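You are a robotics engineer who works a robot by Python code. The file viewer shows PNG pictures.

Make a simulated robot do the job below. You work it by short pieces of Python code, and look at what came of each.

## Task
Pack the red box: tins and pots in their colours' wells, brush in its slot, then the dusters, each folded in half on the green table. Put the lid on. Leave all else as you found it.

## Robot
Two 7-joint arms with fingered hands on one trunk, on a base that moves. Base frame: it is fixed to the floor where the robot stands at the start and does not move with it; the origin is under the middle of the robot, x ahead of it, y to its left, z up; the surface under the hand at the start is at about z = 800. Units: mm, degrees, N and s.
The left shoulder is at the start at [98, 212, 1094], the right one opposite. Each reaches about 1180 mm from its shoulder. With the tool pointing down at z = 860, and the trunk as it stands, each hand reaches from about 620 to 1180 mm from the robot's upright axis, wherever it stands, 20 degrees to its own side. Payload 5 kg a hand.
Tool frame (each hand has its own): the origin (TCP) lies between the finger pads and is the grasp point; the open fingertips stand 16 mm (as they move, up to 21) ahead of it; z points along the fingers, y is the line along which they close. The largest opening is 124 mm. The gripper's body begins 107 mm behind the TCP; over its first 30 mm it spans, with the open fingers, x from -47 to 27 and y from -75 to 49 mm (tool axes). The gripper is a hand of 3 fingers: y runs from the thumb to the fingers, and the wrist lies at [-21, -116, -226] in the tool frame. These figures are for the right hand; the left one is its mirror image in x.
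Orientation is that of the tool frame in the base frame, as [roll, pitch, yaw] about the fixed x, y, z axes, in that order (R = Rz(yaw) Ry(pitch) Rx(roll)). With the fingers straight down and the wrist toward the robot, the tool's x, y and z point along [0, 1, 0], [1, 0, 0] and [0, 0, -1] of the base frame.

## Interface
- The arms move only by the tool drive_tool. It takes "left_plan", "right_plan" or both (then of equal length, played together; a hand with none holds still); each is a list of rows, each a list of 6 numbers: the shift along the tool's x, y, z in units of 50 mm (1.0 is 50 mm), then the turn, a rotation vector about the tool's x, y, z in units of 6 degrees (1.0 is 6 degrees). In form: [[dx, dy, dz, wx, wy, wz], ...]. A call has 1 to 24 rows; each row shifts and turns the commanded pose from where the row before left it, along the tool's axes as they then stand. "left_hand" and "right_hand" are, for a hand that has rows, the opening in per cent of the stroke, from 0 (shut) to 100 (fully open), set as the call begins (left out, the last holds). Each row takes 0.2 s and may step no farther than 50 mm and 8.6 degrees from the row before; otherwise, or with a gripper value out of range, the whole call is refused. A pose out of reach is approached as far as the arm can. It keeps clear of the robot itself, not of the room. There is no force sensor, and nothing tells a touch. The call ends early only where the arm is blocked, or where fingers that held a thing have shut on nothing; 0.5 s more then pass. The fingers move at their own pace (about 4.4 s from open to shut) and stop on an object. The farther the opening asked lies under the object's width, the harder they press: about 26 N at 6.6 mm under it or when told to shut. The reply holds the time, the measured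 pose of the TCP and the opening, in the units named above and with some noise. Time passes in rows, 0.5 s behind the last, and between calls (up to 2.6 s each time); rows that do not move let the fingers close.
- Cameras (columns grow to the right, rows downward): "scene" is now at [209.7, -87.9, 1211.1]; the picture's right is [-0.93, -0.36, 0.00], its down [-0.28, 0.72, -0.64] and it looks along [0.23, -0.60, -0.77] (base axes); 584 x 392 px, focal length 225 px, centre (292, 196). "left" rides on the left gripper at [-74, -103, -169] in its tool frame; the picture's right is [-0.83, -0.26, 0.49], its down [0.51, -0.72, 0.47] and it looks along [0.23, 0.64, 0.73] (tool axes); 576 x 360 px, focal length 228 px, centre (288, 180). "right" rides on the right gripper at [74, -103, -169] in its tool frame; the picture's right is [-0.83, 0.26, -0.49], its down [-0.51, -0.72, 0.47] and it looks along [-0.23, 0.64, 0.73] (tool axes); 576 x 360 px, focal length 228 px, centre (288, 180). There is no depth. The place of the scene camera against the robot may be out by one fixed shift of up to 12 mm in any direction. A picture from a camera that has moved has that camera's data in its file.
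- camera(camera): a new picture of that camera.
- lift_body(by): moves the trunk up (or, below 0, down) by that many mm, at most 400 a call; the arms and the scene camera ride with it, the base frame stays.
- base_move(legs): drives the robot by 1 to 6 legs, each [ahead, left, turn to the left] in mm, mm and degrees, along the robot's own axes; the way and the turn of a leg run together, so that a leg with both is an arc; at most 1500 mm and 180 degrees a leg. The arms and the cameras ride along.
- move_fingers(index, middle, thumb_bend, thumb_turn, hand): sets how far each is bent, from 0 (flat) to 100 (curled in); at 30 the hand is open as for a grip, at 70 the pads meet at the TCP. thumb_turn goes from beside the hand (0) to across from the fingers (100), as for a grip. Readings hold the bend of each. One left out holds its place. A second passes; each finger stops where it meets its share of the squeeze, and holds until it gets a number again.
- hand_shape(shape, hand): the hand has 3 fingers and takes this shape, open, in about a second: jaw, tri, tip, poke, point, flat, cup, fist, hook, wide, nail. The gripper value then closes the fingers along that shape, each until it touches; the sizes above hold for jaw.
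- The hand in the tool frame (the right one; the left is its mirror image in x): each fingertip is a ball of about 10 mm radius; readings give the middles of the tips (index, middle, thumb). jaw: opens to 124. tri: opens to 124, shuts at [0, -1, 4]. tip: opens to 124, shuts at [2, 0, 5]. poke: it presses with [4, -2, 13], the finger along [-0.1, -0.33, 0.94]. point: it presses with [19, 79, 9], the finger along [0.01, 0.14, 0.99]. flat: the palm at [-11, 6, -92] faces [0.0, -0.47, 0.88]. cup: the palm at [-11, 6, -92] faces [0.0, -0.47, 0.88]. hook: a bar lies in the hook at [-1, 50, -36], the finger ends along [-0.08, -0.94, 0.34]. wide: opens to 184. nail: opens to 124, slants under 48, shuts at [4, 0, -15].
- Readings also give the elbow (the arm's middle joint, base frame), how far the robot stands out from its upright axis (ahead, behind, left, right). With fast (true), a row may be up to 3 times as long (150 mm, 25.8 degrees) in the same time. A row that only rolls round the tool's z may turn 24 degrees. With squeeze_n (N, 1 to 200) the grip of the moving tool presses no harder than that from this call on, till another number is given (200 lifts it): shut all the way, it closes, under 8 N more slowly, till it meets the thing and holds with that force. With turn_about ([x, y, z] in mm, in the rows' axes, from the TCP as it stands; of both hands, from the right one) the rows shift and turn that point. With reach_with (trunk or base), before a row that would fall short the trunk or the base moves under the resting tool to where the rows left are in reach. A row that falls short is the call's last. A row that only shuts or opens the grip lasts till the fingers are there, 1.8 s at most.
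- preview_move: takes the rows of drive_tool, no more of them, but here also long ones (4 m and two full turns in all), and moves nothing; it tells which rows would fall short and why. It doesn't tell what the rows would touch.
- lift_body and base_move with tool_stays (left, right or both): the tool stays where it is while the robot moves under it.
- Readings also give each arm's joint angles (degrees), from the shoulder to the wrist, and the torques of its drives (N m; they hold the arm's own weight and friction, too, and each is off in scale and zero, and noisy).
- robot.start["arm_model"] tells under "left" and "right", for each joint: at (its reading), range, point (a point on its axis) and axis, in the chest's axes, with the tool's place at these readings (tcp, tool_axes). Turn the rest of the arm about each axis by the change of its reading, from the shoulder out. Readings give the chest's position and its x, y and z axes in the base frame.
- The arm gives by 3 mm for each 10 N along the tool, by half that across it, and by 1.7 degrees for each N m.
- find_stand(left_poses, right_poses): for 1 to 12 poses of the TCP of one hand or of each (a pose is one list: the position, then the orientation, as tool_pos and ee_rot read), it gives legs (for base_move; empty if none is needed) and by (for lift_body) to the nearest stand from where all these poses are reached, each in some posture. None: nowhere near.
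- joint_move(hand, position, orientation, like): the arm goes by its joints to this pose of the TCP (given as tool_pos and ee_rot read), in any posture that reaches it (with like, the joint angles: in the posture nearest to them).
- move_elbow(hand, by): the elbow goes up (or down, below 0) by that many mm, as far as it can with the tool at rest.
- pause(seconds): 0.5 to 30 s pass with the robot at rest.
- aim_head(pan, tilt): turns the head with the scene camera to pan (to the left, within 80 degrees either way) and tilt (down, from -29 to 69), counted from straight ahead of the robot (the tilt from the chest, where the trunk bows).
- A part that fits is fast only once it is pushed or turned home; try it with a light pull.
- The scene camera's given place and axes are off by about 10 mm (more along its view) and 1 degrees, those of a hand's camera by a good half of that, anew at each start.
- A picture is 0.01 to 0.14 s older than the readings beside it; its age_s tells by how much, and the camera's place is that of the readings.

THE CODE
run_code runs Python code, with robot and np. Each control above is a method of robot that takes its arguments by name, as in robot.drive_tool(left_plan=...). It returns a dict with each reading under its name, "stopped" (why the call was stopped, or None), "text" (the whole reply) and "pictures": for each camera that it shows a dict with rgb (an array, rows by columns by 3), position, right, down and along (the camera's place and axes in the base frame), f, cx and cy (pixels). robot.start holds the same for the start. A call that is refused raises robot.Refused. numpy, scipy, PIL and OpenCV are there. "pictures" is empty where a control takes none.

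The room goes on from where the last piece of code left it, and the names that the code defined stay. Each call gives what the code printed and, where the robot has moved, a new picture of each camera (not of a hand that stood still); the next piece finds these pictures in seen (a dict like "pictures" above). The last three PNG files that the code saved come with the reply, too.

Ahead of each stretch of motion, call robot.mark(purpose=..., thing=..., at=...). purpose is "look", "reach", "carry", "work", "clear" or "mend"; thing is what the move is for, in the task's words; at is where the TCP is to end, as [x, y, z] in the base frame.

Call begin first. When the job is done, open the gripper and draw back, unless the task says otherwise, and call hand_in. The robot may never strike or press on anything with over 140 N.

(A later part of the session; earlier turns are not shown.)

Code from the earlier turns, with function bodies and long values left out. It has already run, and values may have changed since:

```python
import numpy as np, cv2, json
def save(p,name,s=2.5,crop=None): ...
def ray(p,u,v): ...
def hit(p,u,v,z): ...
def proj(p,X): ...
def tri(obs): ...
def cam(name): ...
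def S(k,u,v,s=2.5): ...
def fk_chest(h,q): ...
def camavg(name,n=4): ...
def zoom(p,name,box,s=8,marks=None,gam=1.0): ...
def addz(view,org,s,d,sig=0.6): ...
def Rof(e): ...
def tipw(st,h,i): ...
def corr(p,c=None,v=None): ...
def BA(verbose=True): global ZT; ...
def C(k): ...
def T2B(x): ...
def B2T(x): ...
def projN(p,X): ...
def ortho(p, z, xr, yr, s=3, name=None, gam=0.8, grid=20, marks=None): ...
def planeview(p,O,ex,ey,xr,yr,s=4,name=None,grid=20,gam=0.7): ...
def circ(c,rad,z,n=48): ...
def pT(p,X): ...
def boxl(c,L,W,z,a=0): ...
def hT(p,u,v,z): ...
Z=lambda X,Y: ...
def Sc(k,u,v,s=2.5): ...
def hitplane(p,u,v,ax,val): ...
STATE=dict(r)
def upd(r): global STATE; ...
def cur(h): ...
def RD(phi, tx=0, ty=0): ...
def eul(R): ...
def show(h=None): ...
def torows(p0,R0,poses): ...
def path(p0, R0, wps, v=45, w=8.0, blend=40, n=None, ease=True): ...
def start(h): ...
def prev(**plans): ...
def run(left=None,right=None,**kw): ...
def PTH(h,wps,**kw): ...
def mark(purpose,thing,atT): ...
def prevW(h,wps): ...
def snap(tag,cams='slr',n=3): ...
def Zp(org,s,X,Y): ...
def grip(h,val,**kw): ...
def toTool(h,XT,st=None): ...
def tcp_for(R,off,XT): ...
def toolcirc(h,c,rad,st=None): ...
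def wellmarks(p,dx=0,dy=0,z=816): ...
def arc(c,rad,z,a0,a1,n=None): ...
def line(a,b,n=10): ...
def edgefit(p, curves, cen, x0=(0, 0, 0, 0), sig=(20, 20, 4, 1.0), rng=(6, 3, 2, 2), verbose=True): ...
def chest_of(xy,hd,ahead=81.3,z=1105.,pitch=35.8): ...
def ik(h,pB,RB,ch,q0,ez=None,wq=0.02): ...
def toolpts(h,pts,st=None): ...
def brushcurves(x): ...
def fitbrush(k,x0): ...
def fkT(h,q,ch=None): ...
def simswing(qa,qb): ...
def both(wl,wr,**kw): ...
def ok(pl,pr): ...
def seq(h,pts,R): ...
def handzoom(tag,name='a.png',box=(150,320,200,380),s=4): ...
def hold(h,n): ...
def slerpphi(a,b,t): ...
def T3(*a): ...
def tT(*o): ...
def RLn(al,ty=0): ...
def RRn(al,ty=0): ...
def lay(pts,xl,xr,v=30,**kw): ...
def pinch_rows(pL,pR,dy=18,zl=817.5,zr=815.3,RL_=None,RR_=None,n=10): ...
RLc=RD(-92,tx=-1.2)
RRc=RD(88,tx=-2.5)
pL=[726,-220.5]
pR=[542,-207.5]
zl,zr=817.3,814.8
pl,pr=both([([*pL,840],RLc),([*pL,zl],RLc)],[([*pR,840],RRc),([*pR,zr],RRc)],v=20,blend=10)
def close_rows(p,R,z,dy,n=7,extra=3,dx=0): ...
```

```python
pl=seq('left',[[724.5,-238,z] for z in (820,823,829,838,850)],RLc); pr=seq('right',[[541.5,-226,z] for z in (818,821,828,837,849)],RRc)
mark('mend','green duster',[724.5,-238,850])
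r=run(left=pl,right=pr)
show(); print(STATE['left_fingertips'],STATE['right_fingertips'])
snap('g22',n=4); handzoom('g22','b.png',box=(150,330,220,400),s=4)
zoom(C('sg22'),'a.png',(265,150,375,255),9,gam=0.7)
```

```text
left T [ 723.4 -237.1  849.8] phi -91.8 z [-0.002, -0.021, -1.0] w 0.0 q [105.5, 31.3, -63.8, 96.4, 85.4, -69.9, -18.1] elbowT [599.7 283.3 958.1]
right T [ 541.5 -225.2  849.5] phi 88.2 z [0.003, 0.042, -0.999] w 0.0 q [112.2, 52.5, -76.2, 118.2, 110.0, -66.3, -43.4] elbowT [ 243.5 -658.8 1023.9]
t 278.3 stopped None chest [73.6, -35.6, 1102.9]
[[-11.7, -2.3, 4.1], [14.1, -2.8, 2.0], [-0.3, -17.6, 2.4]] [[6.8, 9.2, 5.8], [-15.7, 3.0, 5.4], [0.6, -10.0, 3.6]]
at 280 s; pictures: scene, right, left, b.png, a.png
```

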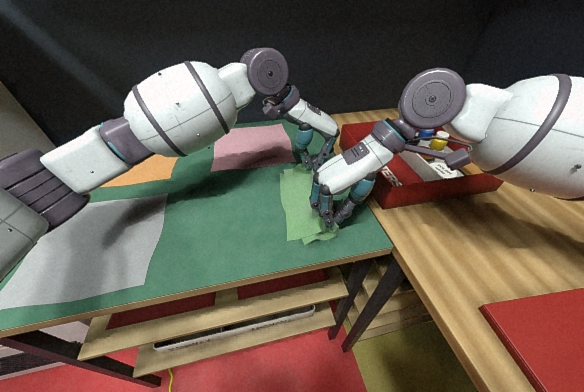

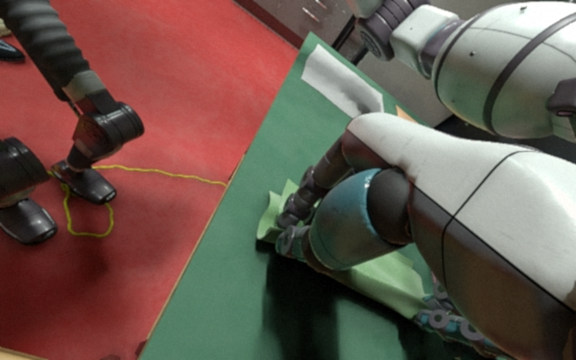

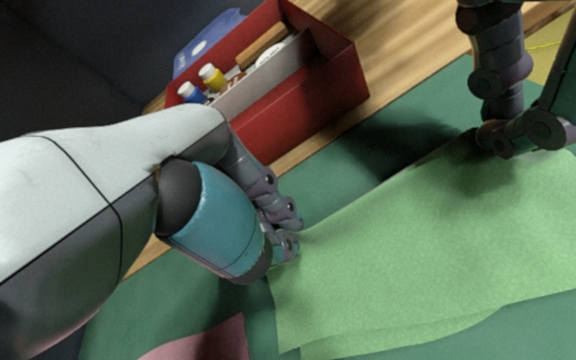

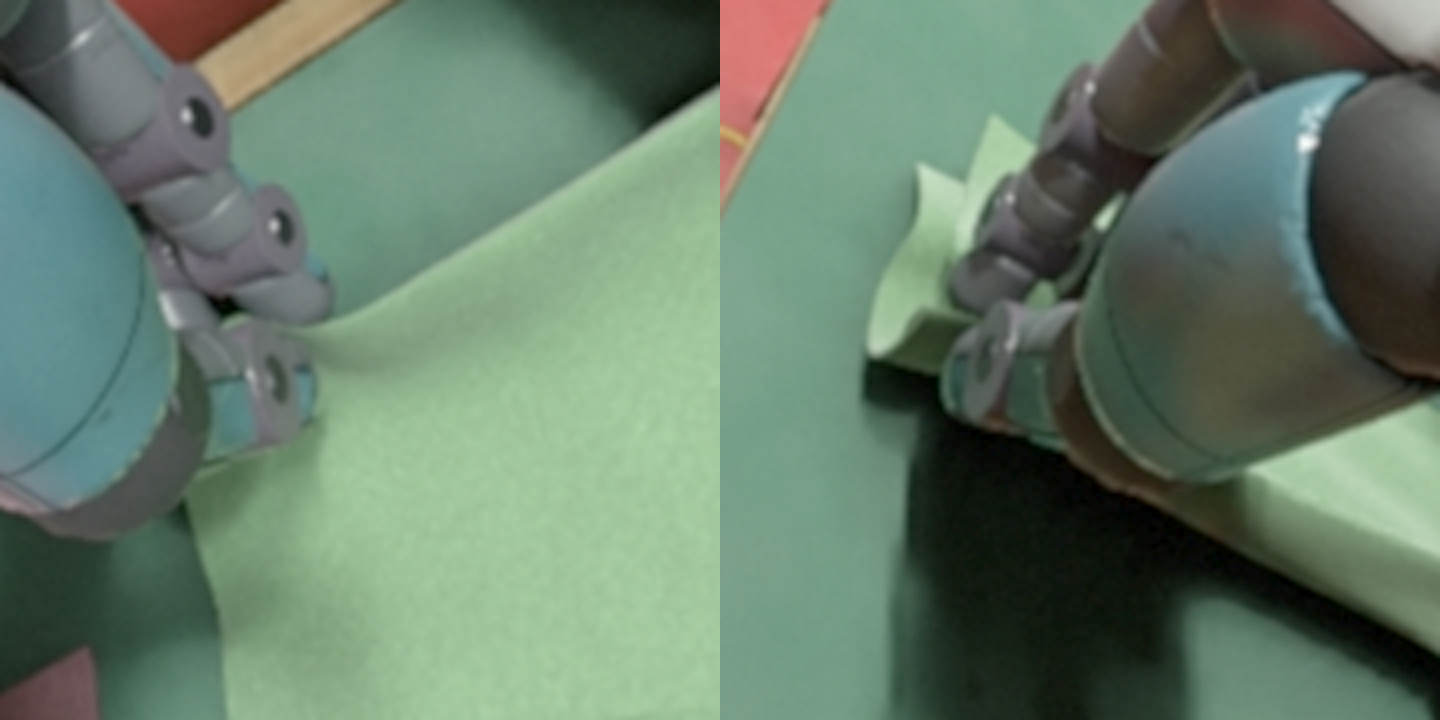

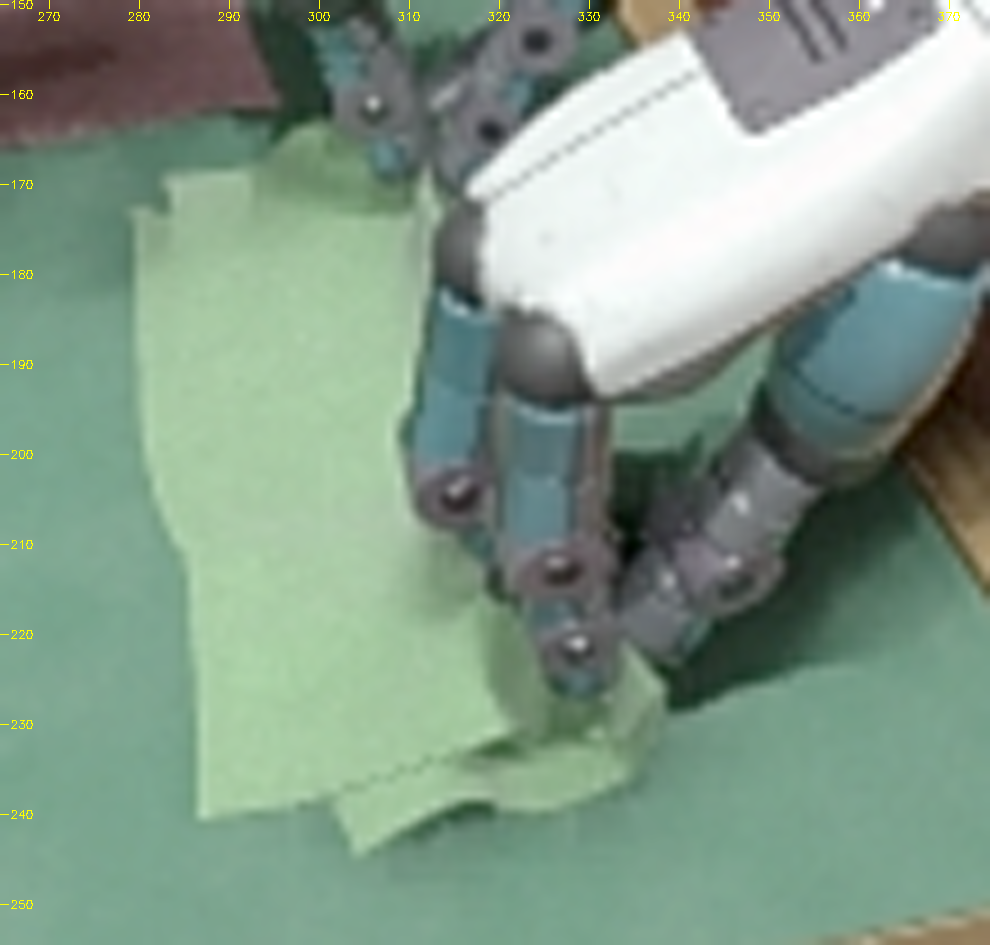

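```python
RL0=RD(-90); RR0=RD(90)
pl,pr=both([([725,-234,972],RL0)],[([541,-226,971],RR0)],v=20)
mark('mend','green duster',[725,-234,972])
r=run(left=pl,right=pr)
show(); print(STATE['left_fingertips'],STATE['right_fingertips'])
```

```text
left T [ 724.3 -232.4  971.3] phi -90.3 z [0.003, -0.005, -1.0] w 0.0 q [114.8, 30.4, -61.4, 95.7, 90.2, -77.1, -12.9] elbowT [ 616.7  272.3 1024.8]
right T [ 540.4 -225.1  971.4] phi 89.9 z [0.002, 0.002, -1.0] w 0.0 q [122.1, 50.1, -71.6, 116.6, 117.6, -75.5, -38.5] elbowT [ 267.6 -651.4 1079.9]
t 282.0 stopped None chest [73.7, -35.6, 1102.7]
[[-11.7, -2.3, 4.1], [14.1, -2.8, 2.0], [-0.3, -17.6, 2.4]] [[6.8, 9.2, 5.8], [-15.7, 3.0, 5.4], [0.6, -10.0, 3.6]]
at 282 s; pictures: scene, right, left
```

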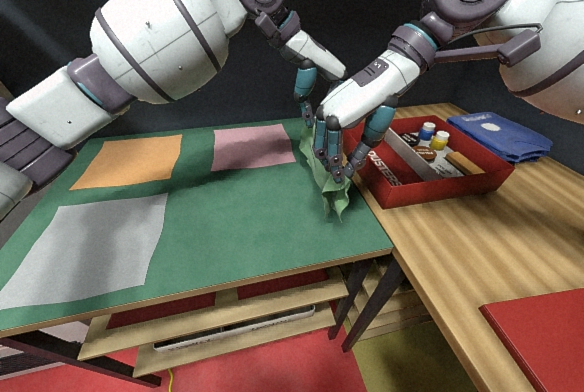

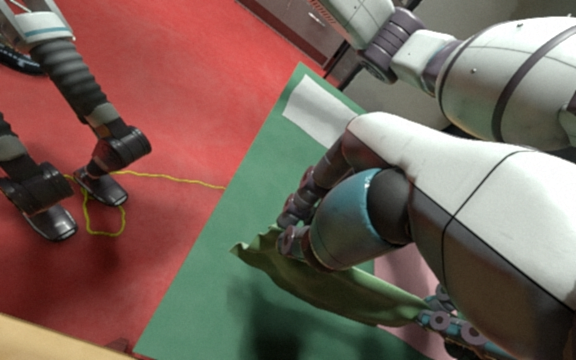

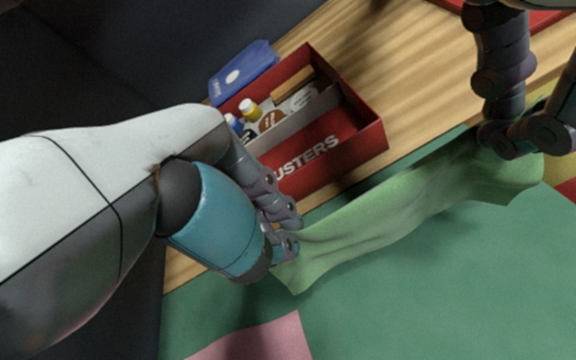

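```python
snap('g23',n=5)
s_,l_,r_=C('sg23'),C('lg23'),C('rg23')
zoom(s_,'a.png',(270,110,380,250),7,gam=0.7)
zoom(l_,'b.png',(250,100,520,320),5,gam=0.8)
zoom(r_,'c.png',(215,215,460,360),5.5,gam=0.5)
```

```text
at 285 s; pictures: a.png, b.png, c.png
```

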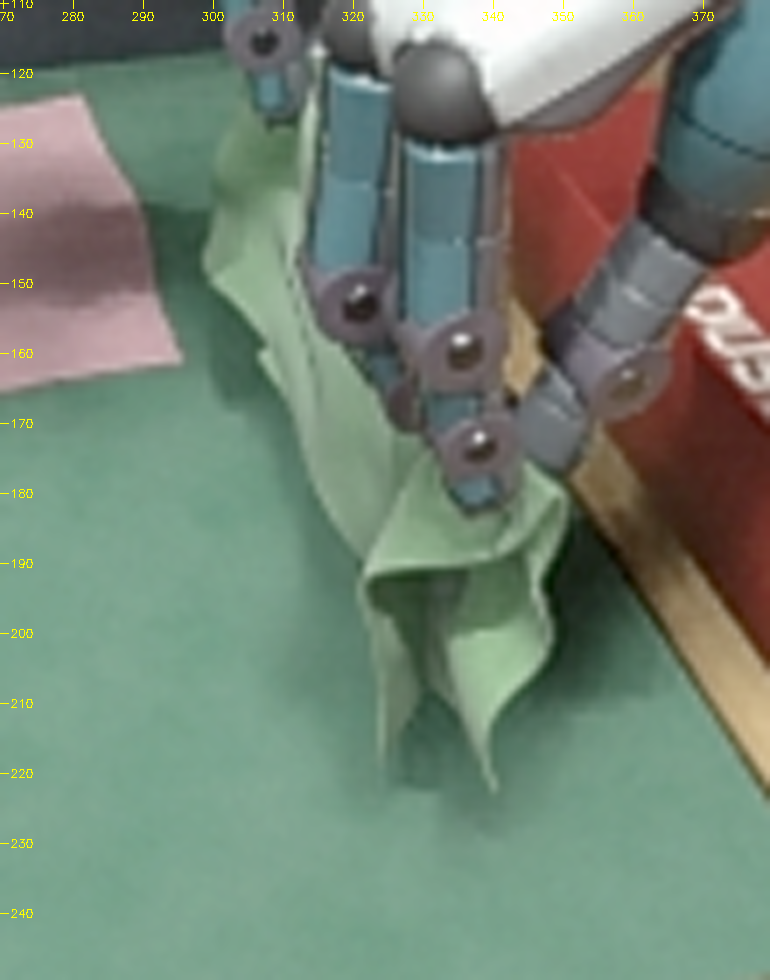

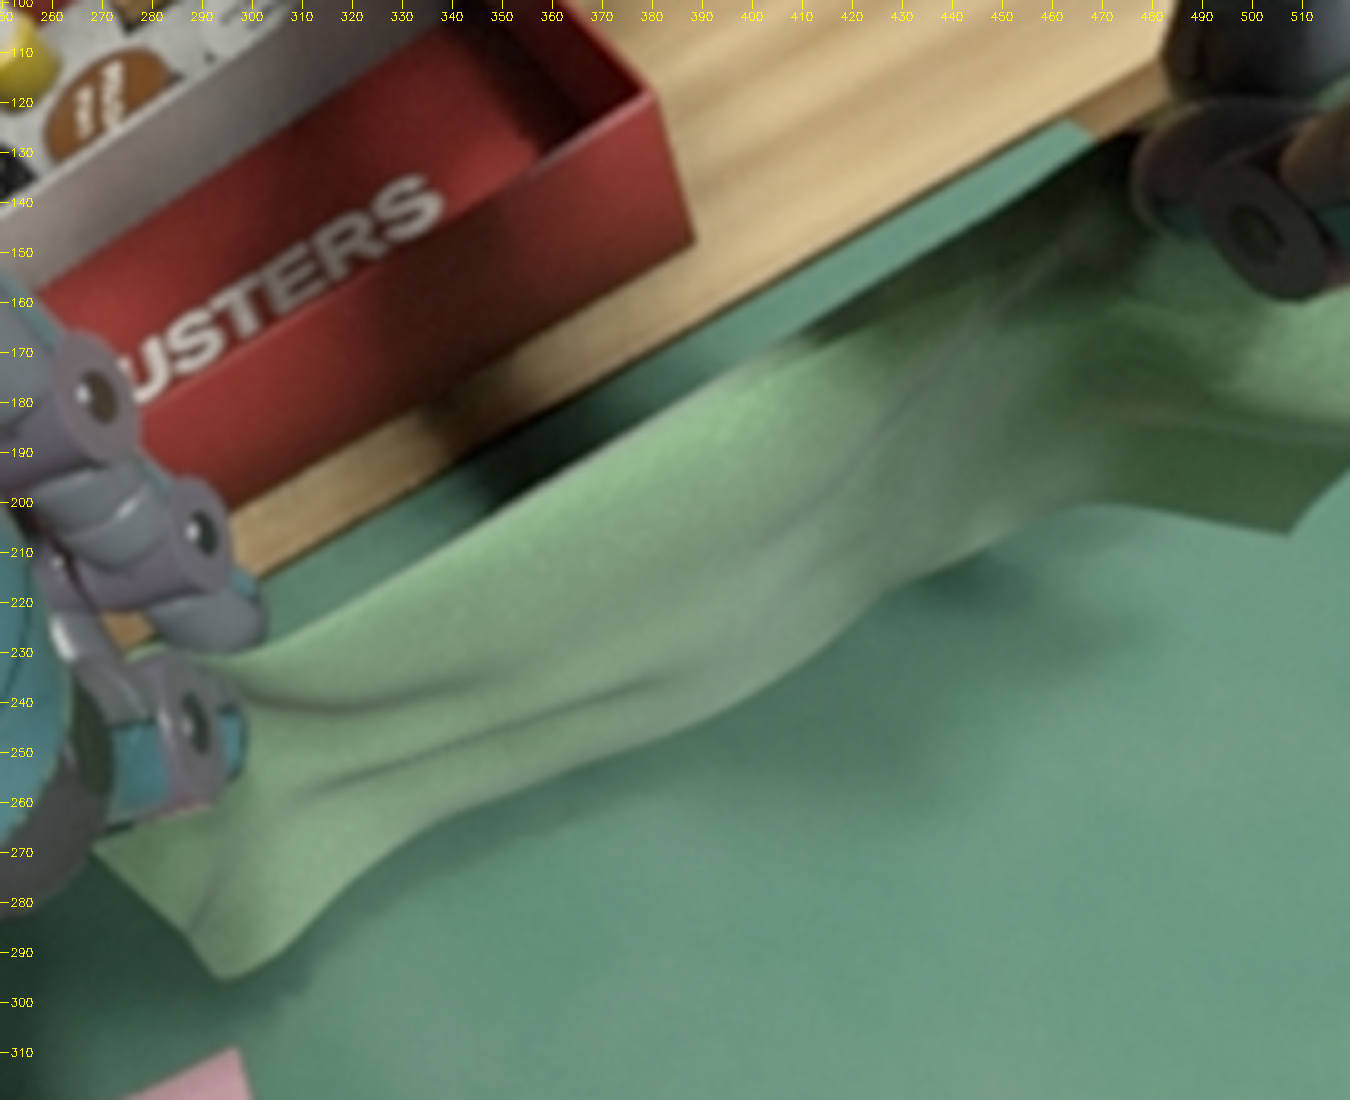

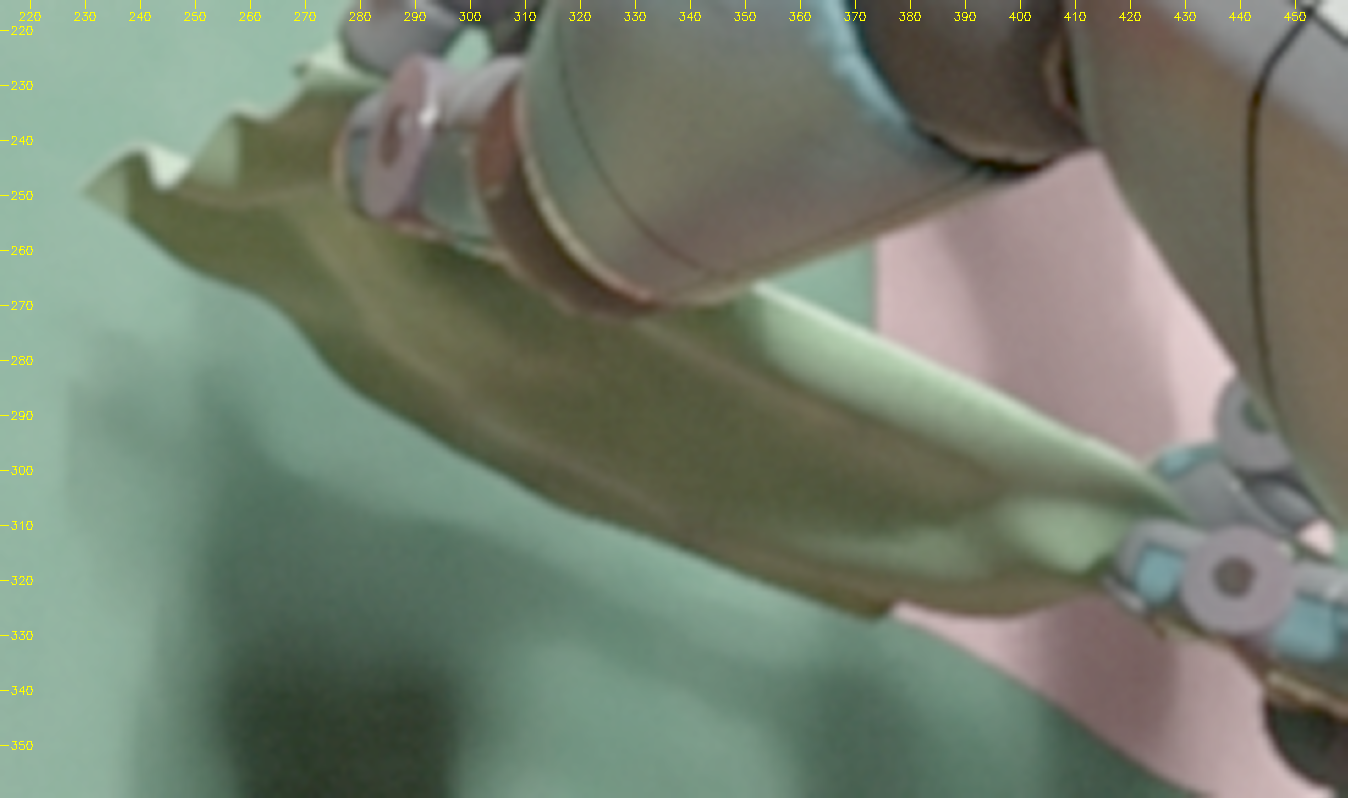

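```python
print('back near',tT((s_,324,220),(l_,507.5,206.5)))
print('front near',tT((s_,340.5,223),(r_,229.5,249)))
print('front far',tT((s_,306.5,160),(r_,375,327)))
print('back far',tT((s_,299,149),(l_,294,296)), tT((s_,299,149),(l_,268,269)))
print('back mid',tT((s_,315,182),(l_,395,241)))
for nm,p_,uv in (('lb',l_,(380,246)),('rb',r_,(320,308))):
    print(nm,[hT(p_,*uv,z) for z in (870,850,830)])
```

```text
back near (array([ 536.7, -199.5,  849.4]), [0.2, 0.6])
front near (array([ 513.6, -223.2,  862.2]), [0.4, 0.7])
front far (array([ 773.8, -224.6,  834.6]), [1.7, 3.3])
back far (array([ 778.4, -205.5,  865.5]), [0.2, 0.5]) (array([ 802.2, -230.3,  859.4]), [7.6, 17.1])
back mid (array([ 645.4, -213.1,  857.7]), [0.6, 1.4])
lb [array([ 661.6, -213. ,  870. ]), array([ 662.4, -219.1,  850. ]), array([ 663.2, -225.2,  830. ])]
rb [array([ 650. , -242.2,  870. ]), array([ 663.7, -236.1,  850. ]), array([ 677.3, -230.1,  830. ])]
at 285 s; pictures: none, as the robot has not moved
```

```python
pts=[(-205,945,0),(-115,908,-7),(-45,882,-17),(10,853,-28),(38,841,-32)]
wl=[([725,y-4,z],RLn(a)) for y,z,a in pts]; wr=[([540.5,y+4,z-1],RRn(a)) for y,z,a in pts]
pl,pr=both(wl,wr,v=24,blend=20)
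print(len(pl))
if ok(pl,pr):
    mark('mend','green duster',[725,34,841])
    r=run(left=pl,right=pr)
    show(); print(STATE['left_fingertips'],STATE['right_fingertips'])
    snap('g24',n=4); handzoom('g24','a.png',box=(60,360,200,576),s=2)
    ortho(C('sg24'),803,(490,820),(-140,100),3,'b.png')
```

```text
14
left T [723.7  35.8 840.6] phi -90.0 z [0.006, -0.53, -0.848] w 0.0 q [72.2, 64.8, -37.3, 106.3, 126.9, -51.5, -61.9] elbowT [413.1 544.9 928. ]
right T [540.3  42.7 839.8] phi 90.1 z [0.003, -0.533, -0.846] w 0.0 q [129.5, 6.1, -93.1, 107.8, 92.8, -81.6, -4.0] elbowT [ 495.8 -372.1 1119.1]
t 291.1 stopped None chest [73.7, -35.6, 1102.8]
[[-11.4, -0.3, 4.3], [14.1, -2.8, 2.0], [-0.3, -17.6, 2.4]] [[6.8, 9.2, 5.8], [-15.7, 3.0, 5.4], [0.4, -9.2, 4.3]]
at 293 s; pictures: scene, right, left, a.png, b.png
```

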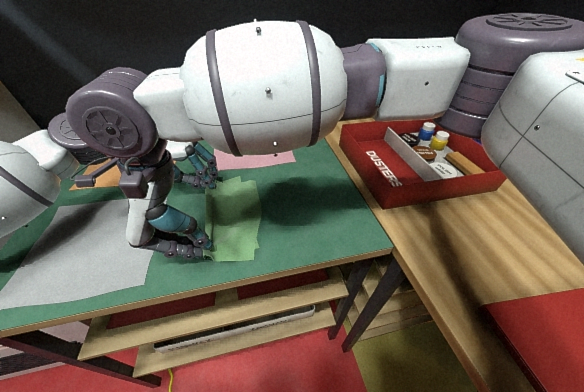

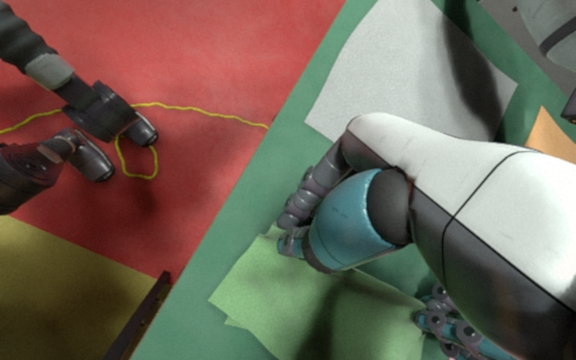

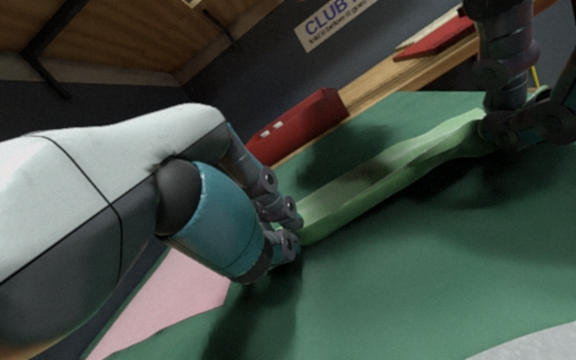

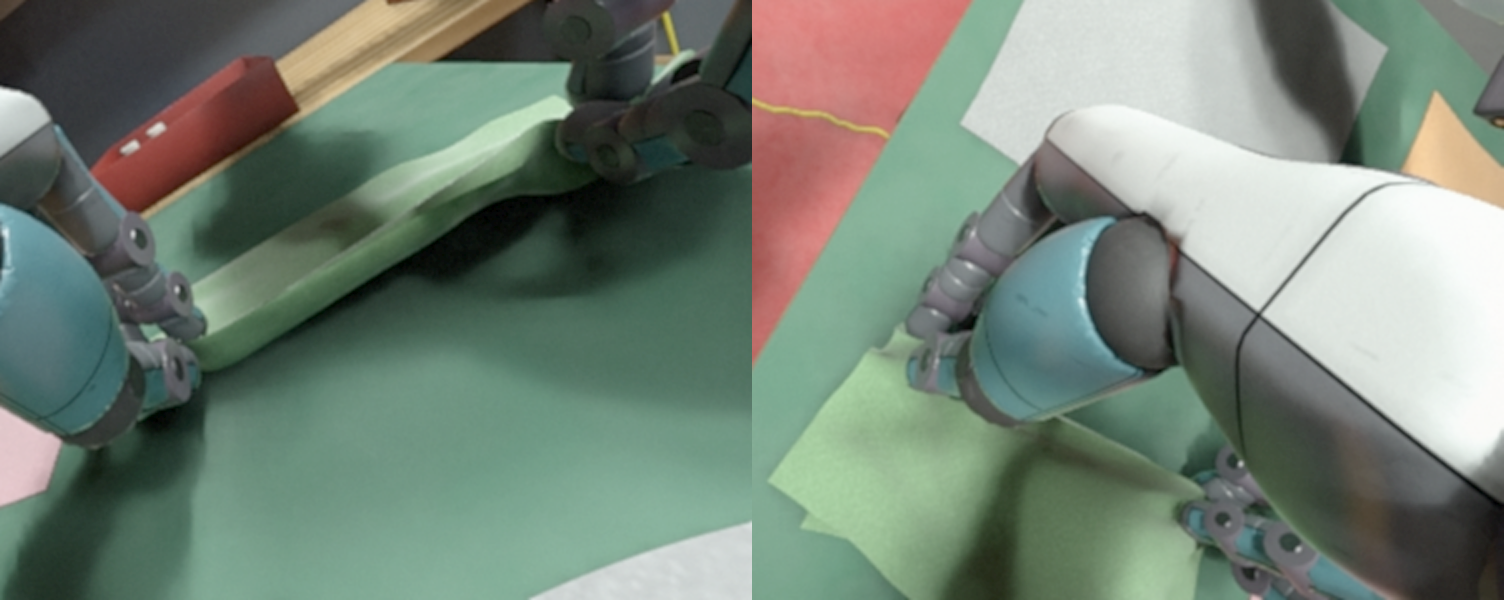

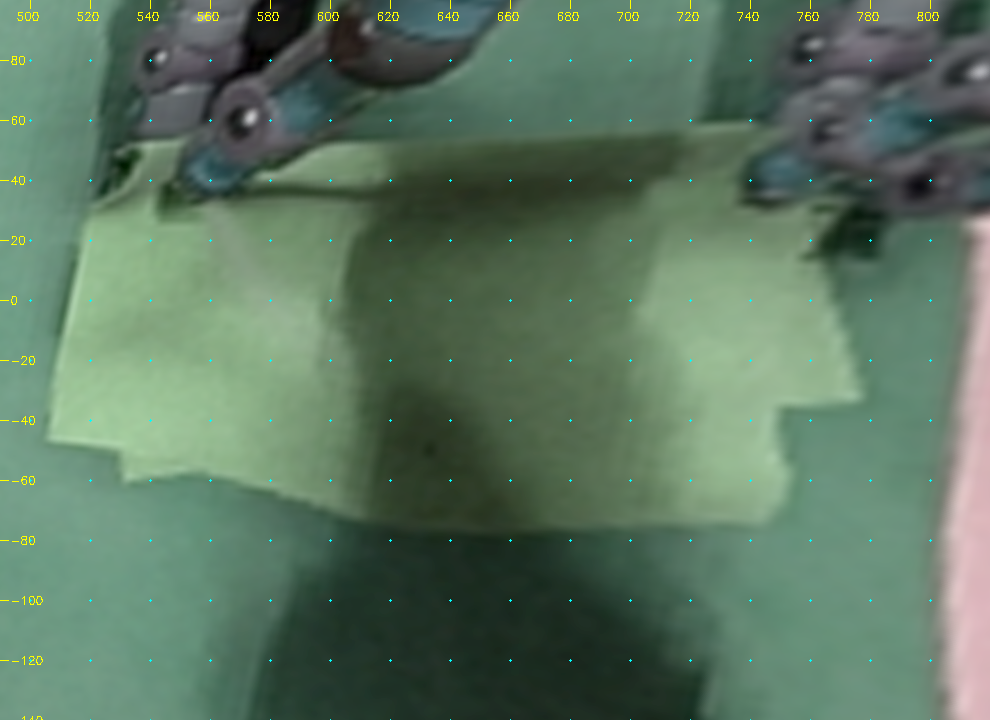

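```python
pts=[(40,838,-32),(43,839,-32),(47,842,-31),(52,846,-29),(56,853,-25),(56,863,-19),(50,876,-12),(40,888,-5)]
pl=[(T2B([725,y-4,z]),RLn(a)) for y,z,a in pts]; pr=[(T2B([540.5,y+4,z-1]),RRn(a)) for y,z,a in pts]
mark('clear','green duster',[725,36,888])
r=run(left=pl,right=pr,left_hand=32,right_hand=32)
show(); print(STATE['left_fingertips'],STATE['right_fingertips'])
snap('g25',n=6)
ortho(C('sg25'),803,(490,820),(-120,100),3,'a.png')
ortho(C('lg25'),806,(490,820),(-120,100),3,'b.png',gam=1.0)
ortho(C('rg25'),806,(490,820),(-120,100),3,'c.png',gam=0.7)
```

```text
left T [724.5  35.6 887.6] phi -90.1 z [0.002, -0.089, -0.996] w 38.9 q [94.7, 60.6, -48.6, 108.8, 102.8, -71.6, -33.7] elbowT [483.4 505.  977. ]
right T [540.4  43.4 886.9] phi 89.9 z [-0.0, -0.091, -0.996] w 40.9 q [121.9, 19.7, -81.9, 115.3, 95.2, -66.4, -11.0] elbowT [ 448.8 -476.3 1062.9]
t 295.4 stopped None chest [73.8, -35.6, 1102.7]
[[-8.3, 30.0, 4.6], [14.7, 29.5, 4.7], [0.0, -29.8, 4.1]] [[8.0, 30.1, 5.1], [-15.4, 29.8, 4.5], [0.1, -31.1, 3.8]]
at 295 s; pictures: scene, right, left, a.png, b.png, c.png
```

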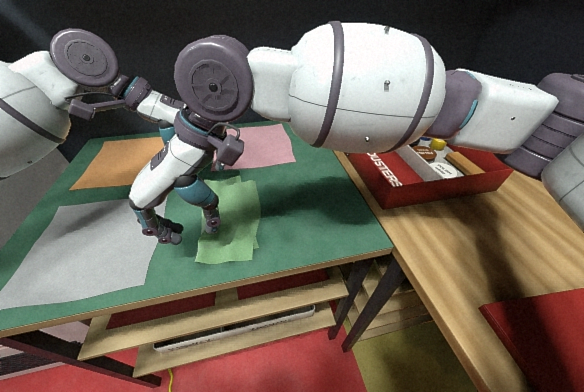

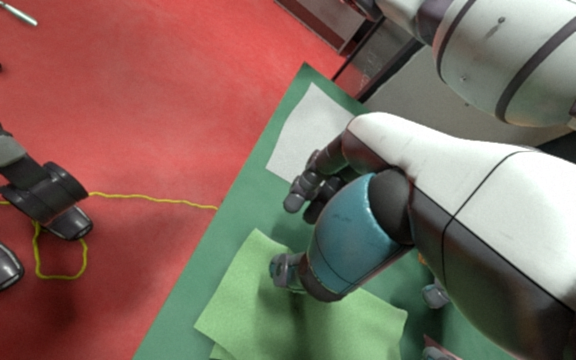

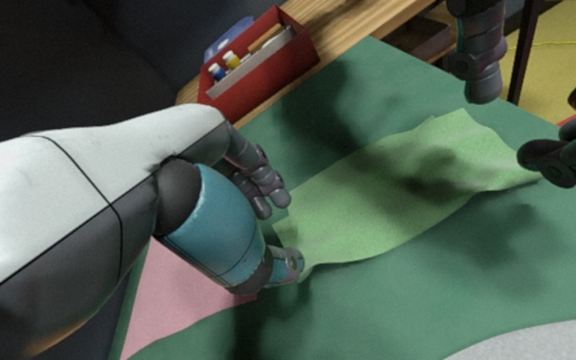

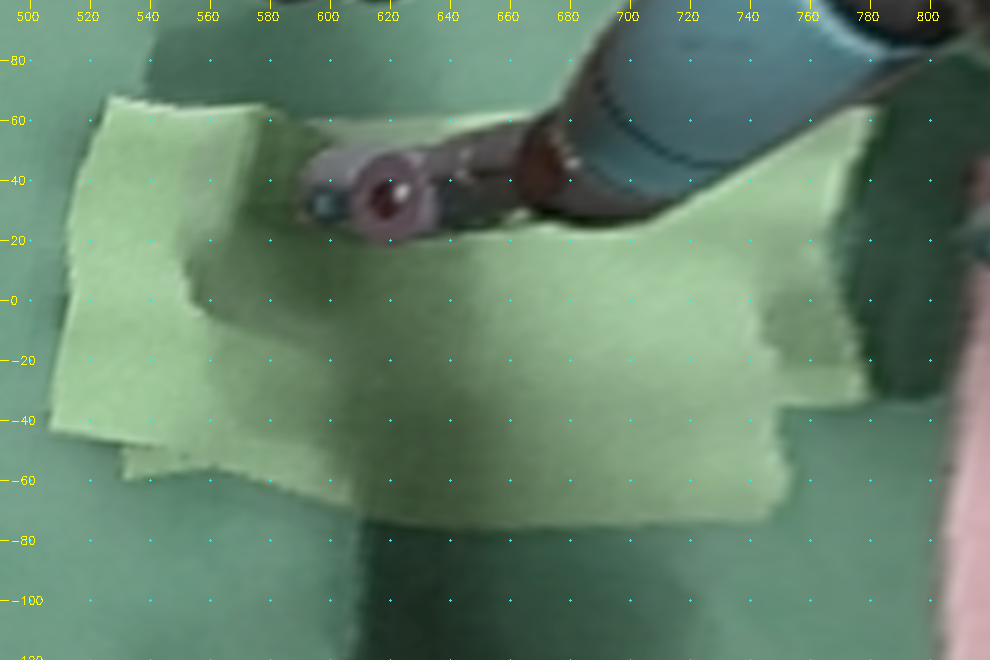

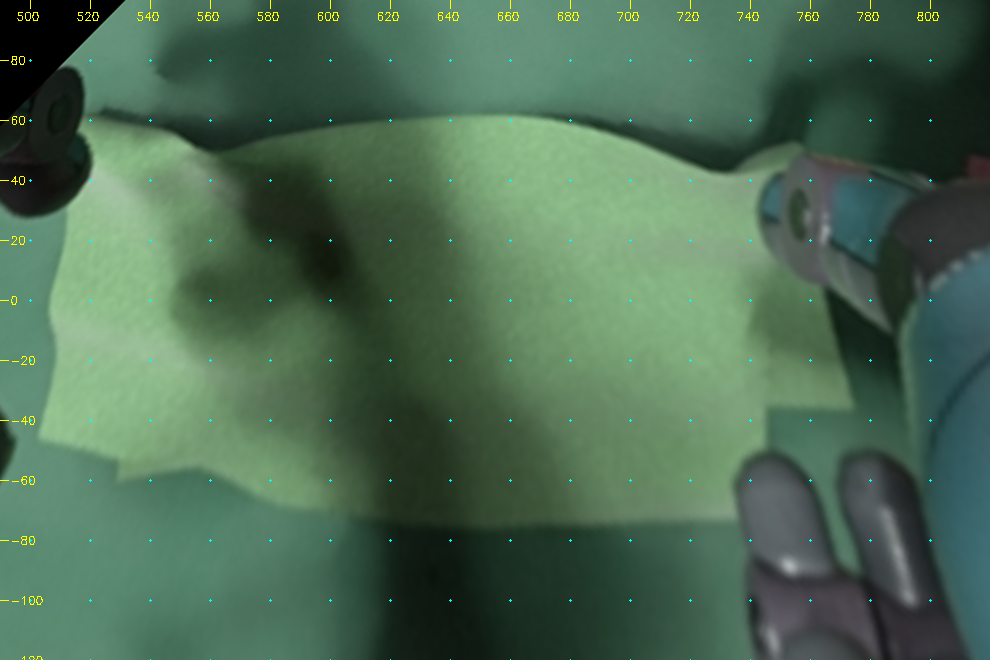

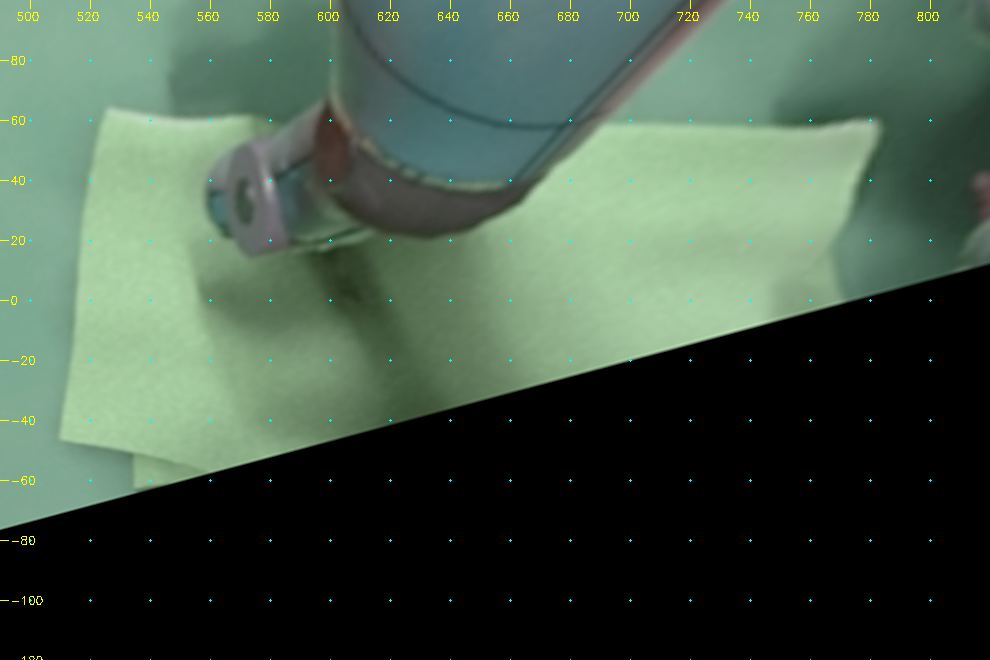

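```python
offL=np.array([3.2,29.8,4.7]); offR=np.array([0,-31,3.8])
Ra,Rb=RLn(14),RRn(14)
a0=np.array([722,-59,813.2]); b0=np.array([529,-31,813.0])
ta=tcp_for(Ra,offL,a0); tb=tcp_for(Rb,offR,b0); print(ta,tb)
pl,pr=both([(ta+[0,6,30],Ra),(ta,Ra)],[(tb+[0,4,30],Rb),(tb,Rb)],v=20,blend=12)
mark('mend','green duster',ta)
r=run(left=pl,right=pr); show()
e=np.array([0.08,0.25,0.45,0.65,0.85,1.0,1.0])
pl=[(T2B(ta+np.array([29,20,0])*t),Ra) for t in e]; pr=[(T2B(tb+np.array([25,-33,0])*t),Rb) for t in e]
for dz in (6,18,34):
    pl.append((T2B(ta+[29,20,dz]),Ra)); pr.append((T2B(tb+[25,-33,dz]),Rb))
r=run(left=pl,right=pr); show()
snap('g26',n=6)
ortho(C('sg26'),803,(490,820),(-120,100),3,'a.png')
ortho(C('lg26'),806,(490,820),(-120,100),3,'b.png',gam=1.0)
ortho(C('rg26'),806,(490,820),(-120,100),3,'c.png',gam=0.7)
```

```text
[718.8 -31.2 825. ] [529.   -1.8 824.2]
left T [718.4 -32.3 826. ] phi -89.9 z [-0.001, 0.237, -0.972] w 39.7 q [101.9, 47.7, -60.6, 106.6, 85.9, -83.1, -20.8] elbowT [550.1 412.8 966.9]
right T [528.3  -1.8 824.7] phi 90.1 z [-0.002, 0.24, -0.971] w 41.2 q [106.2, 33.6, -78.1, 120.2, 97.6, -52.0, -27.7] elbowT [ 358.1 -562.5  957.1]
t 297.9 stopped None chest [73.4, -35.8, 1102.5]
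left T [747.6 -10.6 859. ] phi -90.0 z [-0.0, 0.24, -0.971] w 39.7 q [104.1, 48.0, -58.6, 102.6, 88.5, -86.2, -24.5] elbowT [553.1 414.2 981.9]
right T [554.2 -34.7 858.1] phi 90.1 z [-0.004, 0.244, -0.97] w 40.9 q [107.8, 35.5, -74.7, 117.3, 104.3, -55.6, -32.6] elbowT [ 349.9 -575.   974.1]
t 301.1 stopped None chest [73.6, -35.7, 1103.4]
at 301 s; pictures: scene, right, left, a.png, b.png, c.png
```

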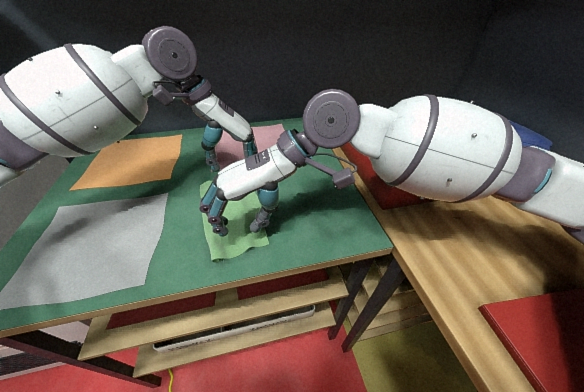

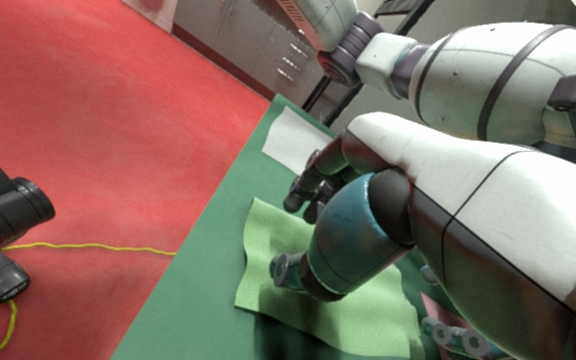

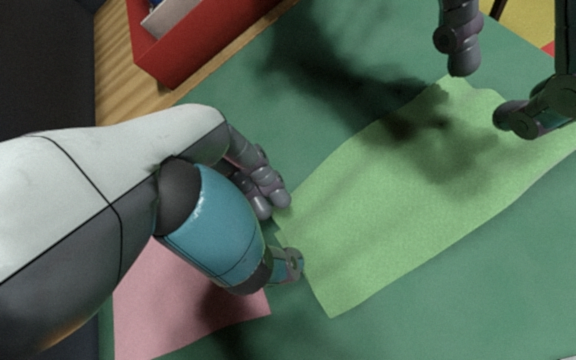

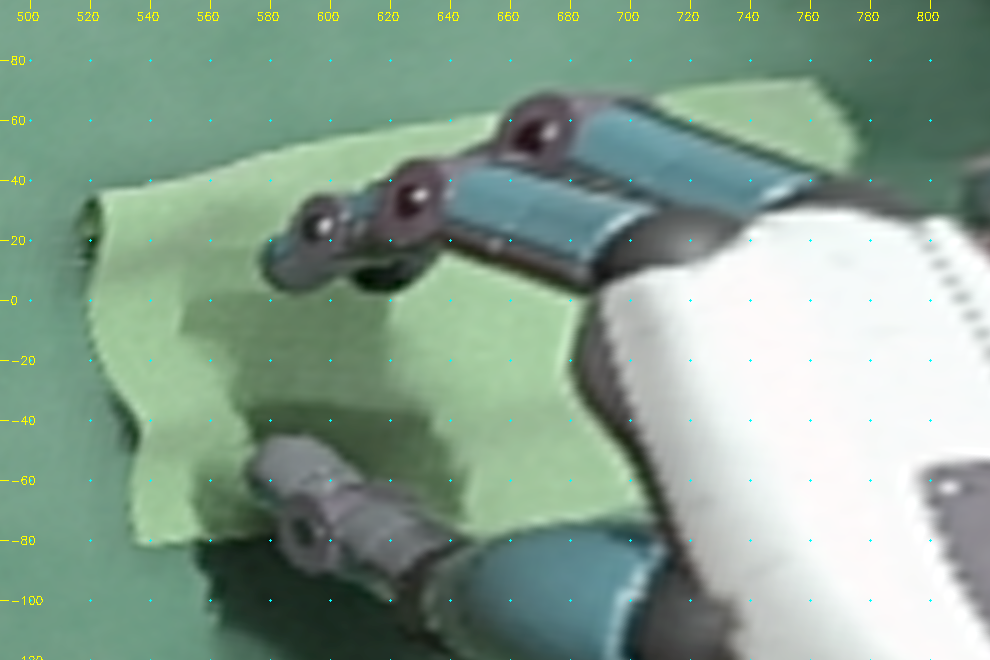

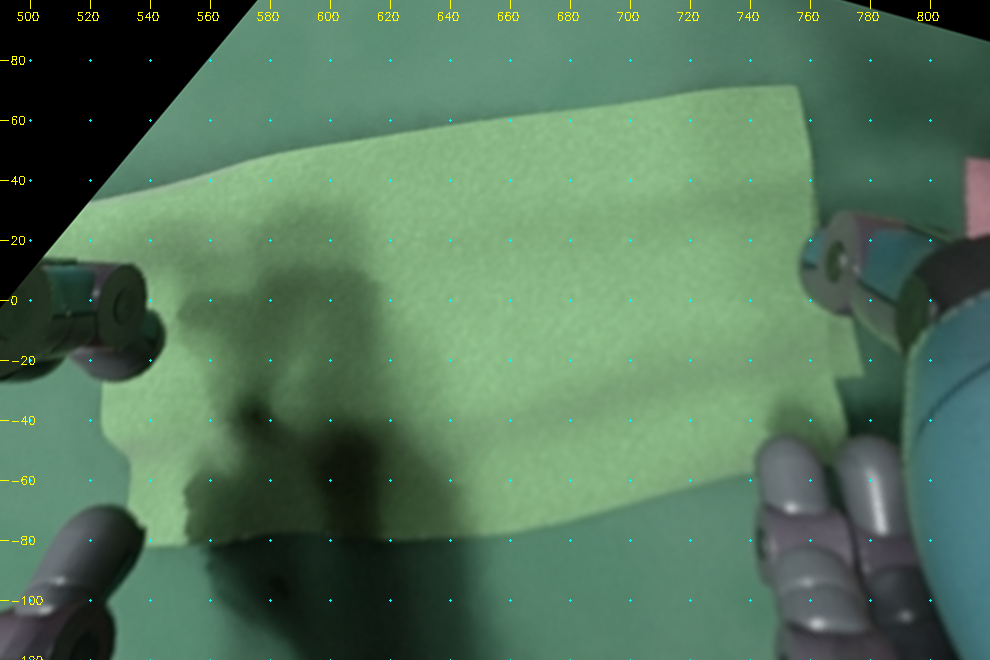

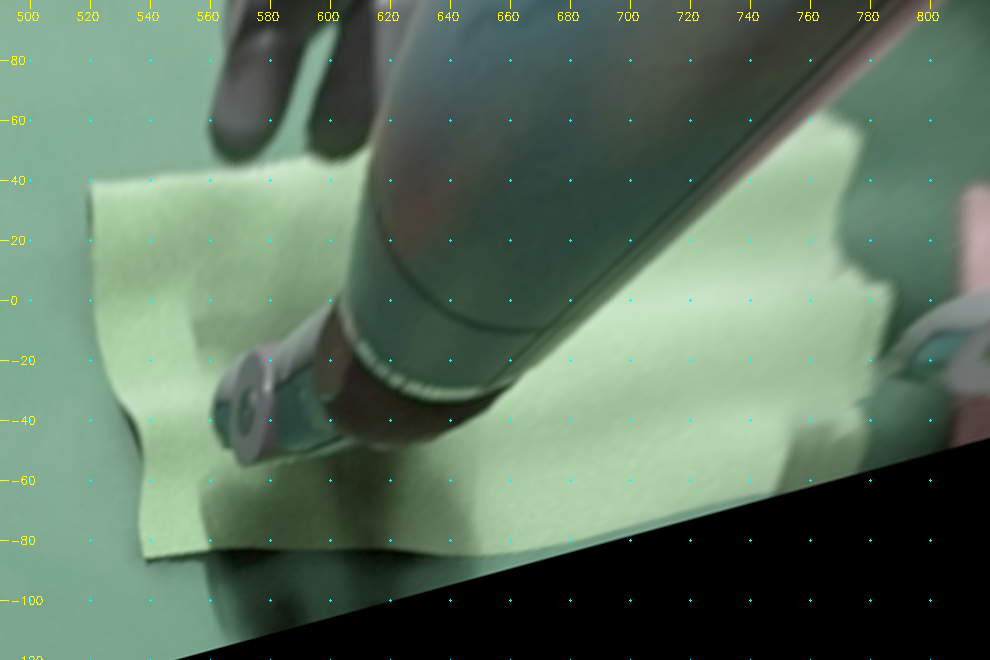

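```python
RLc=RD(-81,tx=-2.3); RRc=RD(99,tx=-1.2)
pL=[726,52]; pR=[547,23.5]; zl,zr=816.5,814.5
pl,pr=both([([*pL,850],RLc),([*pL,zl],RLc)],[([*pR,850],RRc),([*pR,zr],RRc)],v=20,blend=12)
print(len(pl))
mark('reach','green duster',[*pL,zl])
r=run(left=pl,right=pr,left_hand=27,right_hand=27); show()
print(STATE['left_fingertips'],STATE['right_fingertips'])
snap('g27')
r=run(left=close_rows(pL,RLc,zl,13,n=6,dx=-2),right=close_rows(pR,RRc,zr,13,n=6,dx=-2),left_hand=0,right_hand=0,squeeze_n=20)
show(); print(STATE['left_fingertips'],STATE['right_fingertips'])
snap('g28',n=5); handzoom('g27','a.png',box=(150,330,220,400),s=4); handzoom('g28','b.png',box=(150,330,220,400),s=4)
ortho(C('sg28'),803,(490,820),(-120,100),3,'c.png')
```

```text
7
left T [724.7  52.7 820.6] phi -80.9 z [0.011, -0.037, -0.999] w 33.9 q [89.9, 63.7, -51.6, 111.5, 94.0, -64.5, -26.3] elbowT [459.5 525.  969.1]
right T [546.5  23.6 818.6] phi 99.2 z [0.0, 0.02, -1.0] w 33.3 q [113.0, 23.5, -82.2, 113.0, 97.9, -63.0, -29.8] elbowT [ 422.8 -500.5  994.2]
t 302.9 stopped None chest [71.9, -35.4, 1102.8]
[[-7.4, 26.0, 5.1], [14.6, 27.1, 4.8], [-0.6, -27.3, 2.8]] [[7.7, 27.1, 4.6], [-15.7, 26.2, 4.8], [-0.1, -28.5, 2.9]]
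left T [723.7  65.8 820.6] phi -80.9 z [0.012, -0.039, -0.999] w 0.0 q [89.1, 65.2, -51.0, 111.8, 95.2, -64.1, -27.7] elbowT [450.6 533.7 974. ]
right T [544.7  36.6 817.6] phi 99.1 z [-0.001, 0.016, -1.0] w 0.3 q [113.0, 22.0, -82.5, 112.8, 96.9, -62.9, -28.3] elbowT [ 430.  -490.2  994. ]
t 305.3 stopped None chest [73.1, -35.9, 1102.7]
[[-9.4, 4.7, 4.7], [15.2, 6.1, 4.0], [-1.5, -12.9, 4.4]] [[7.7, -0.6, 2.4], [-15.2, -1.4, 2.2], [-1.0, -19.4, 2.3]]
at 305 s; pictures: scene, right, left, a.png, b.png, c.png
```

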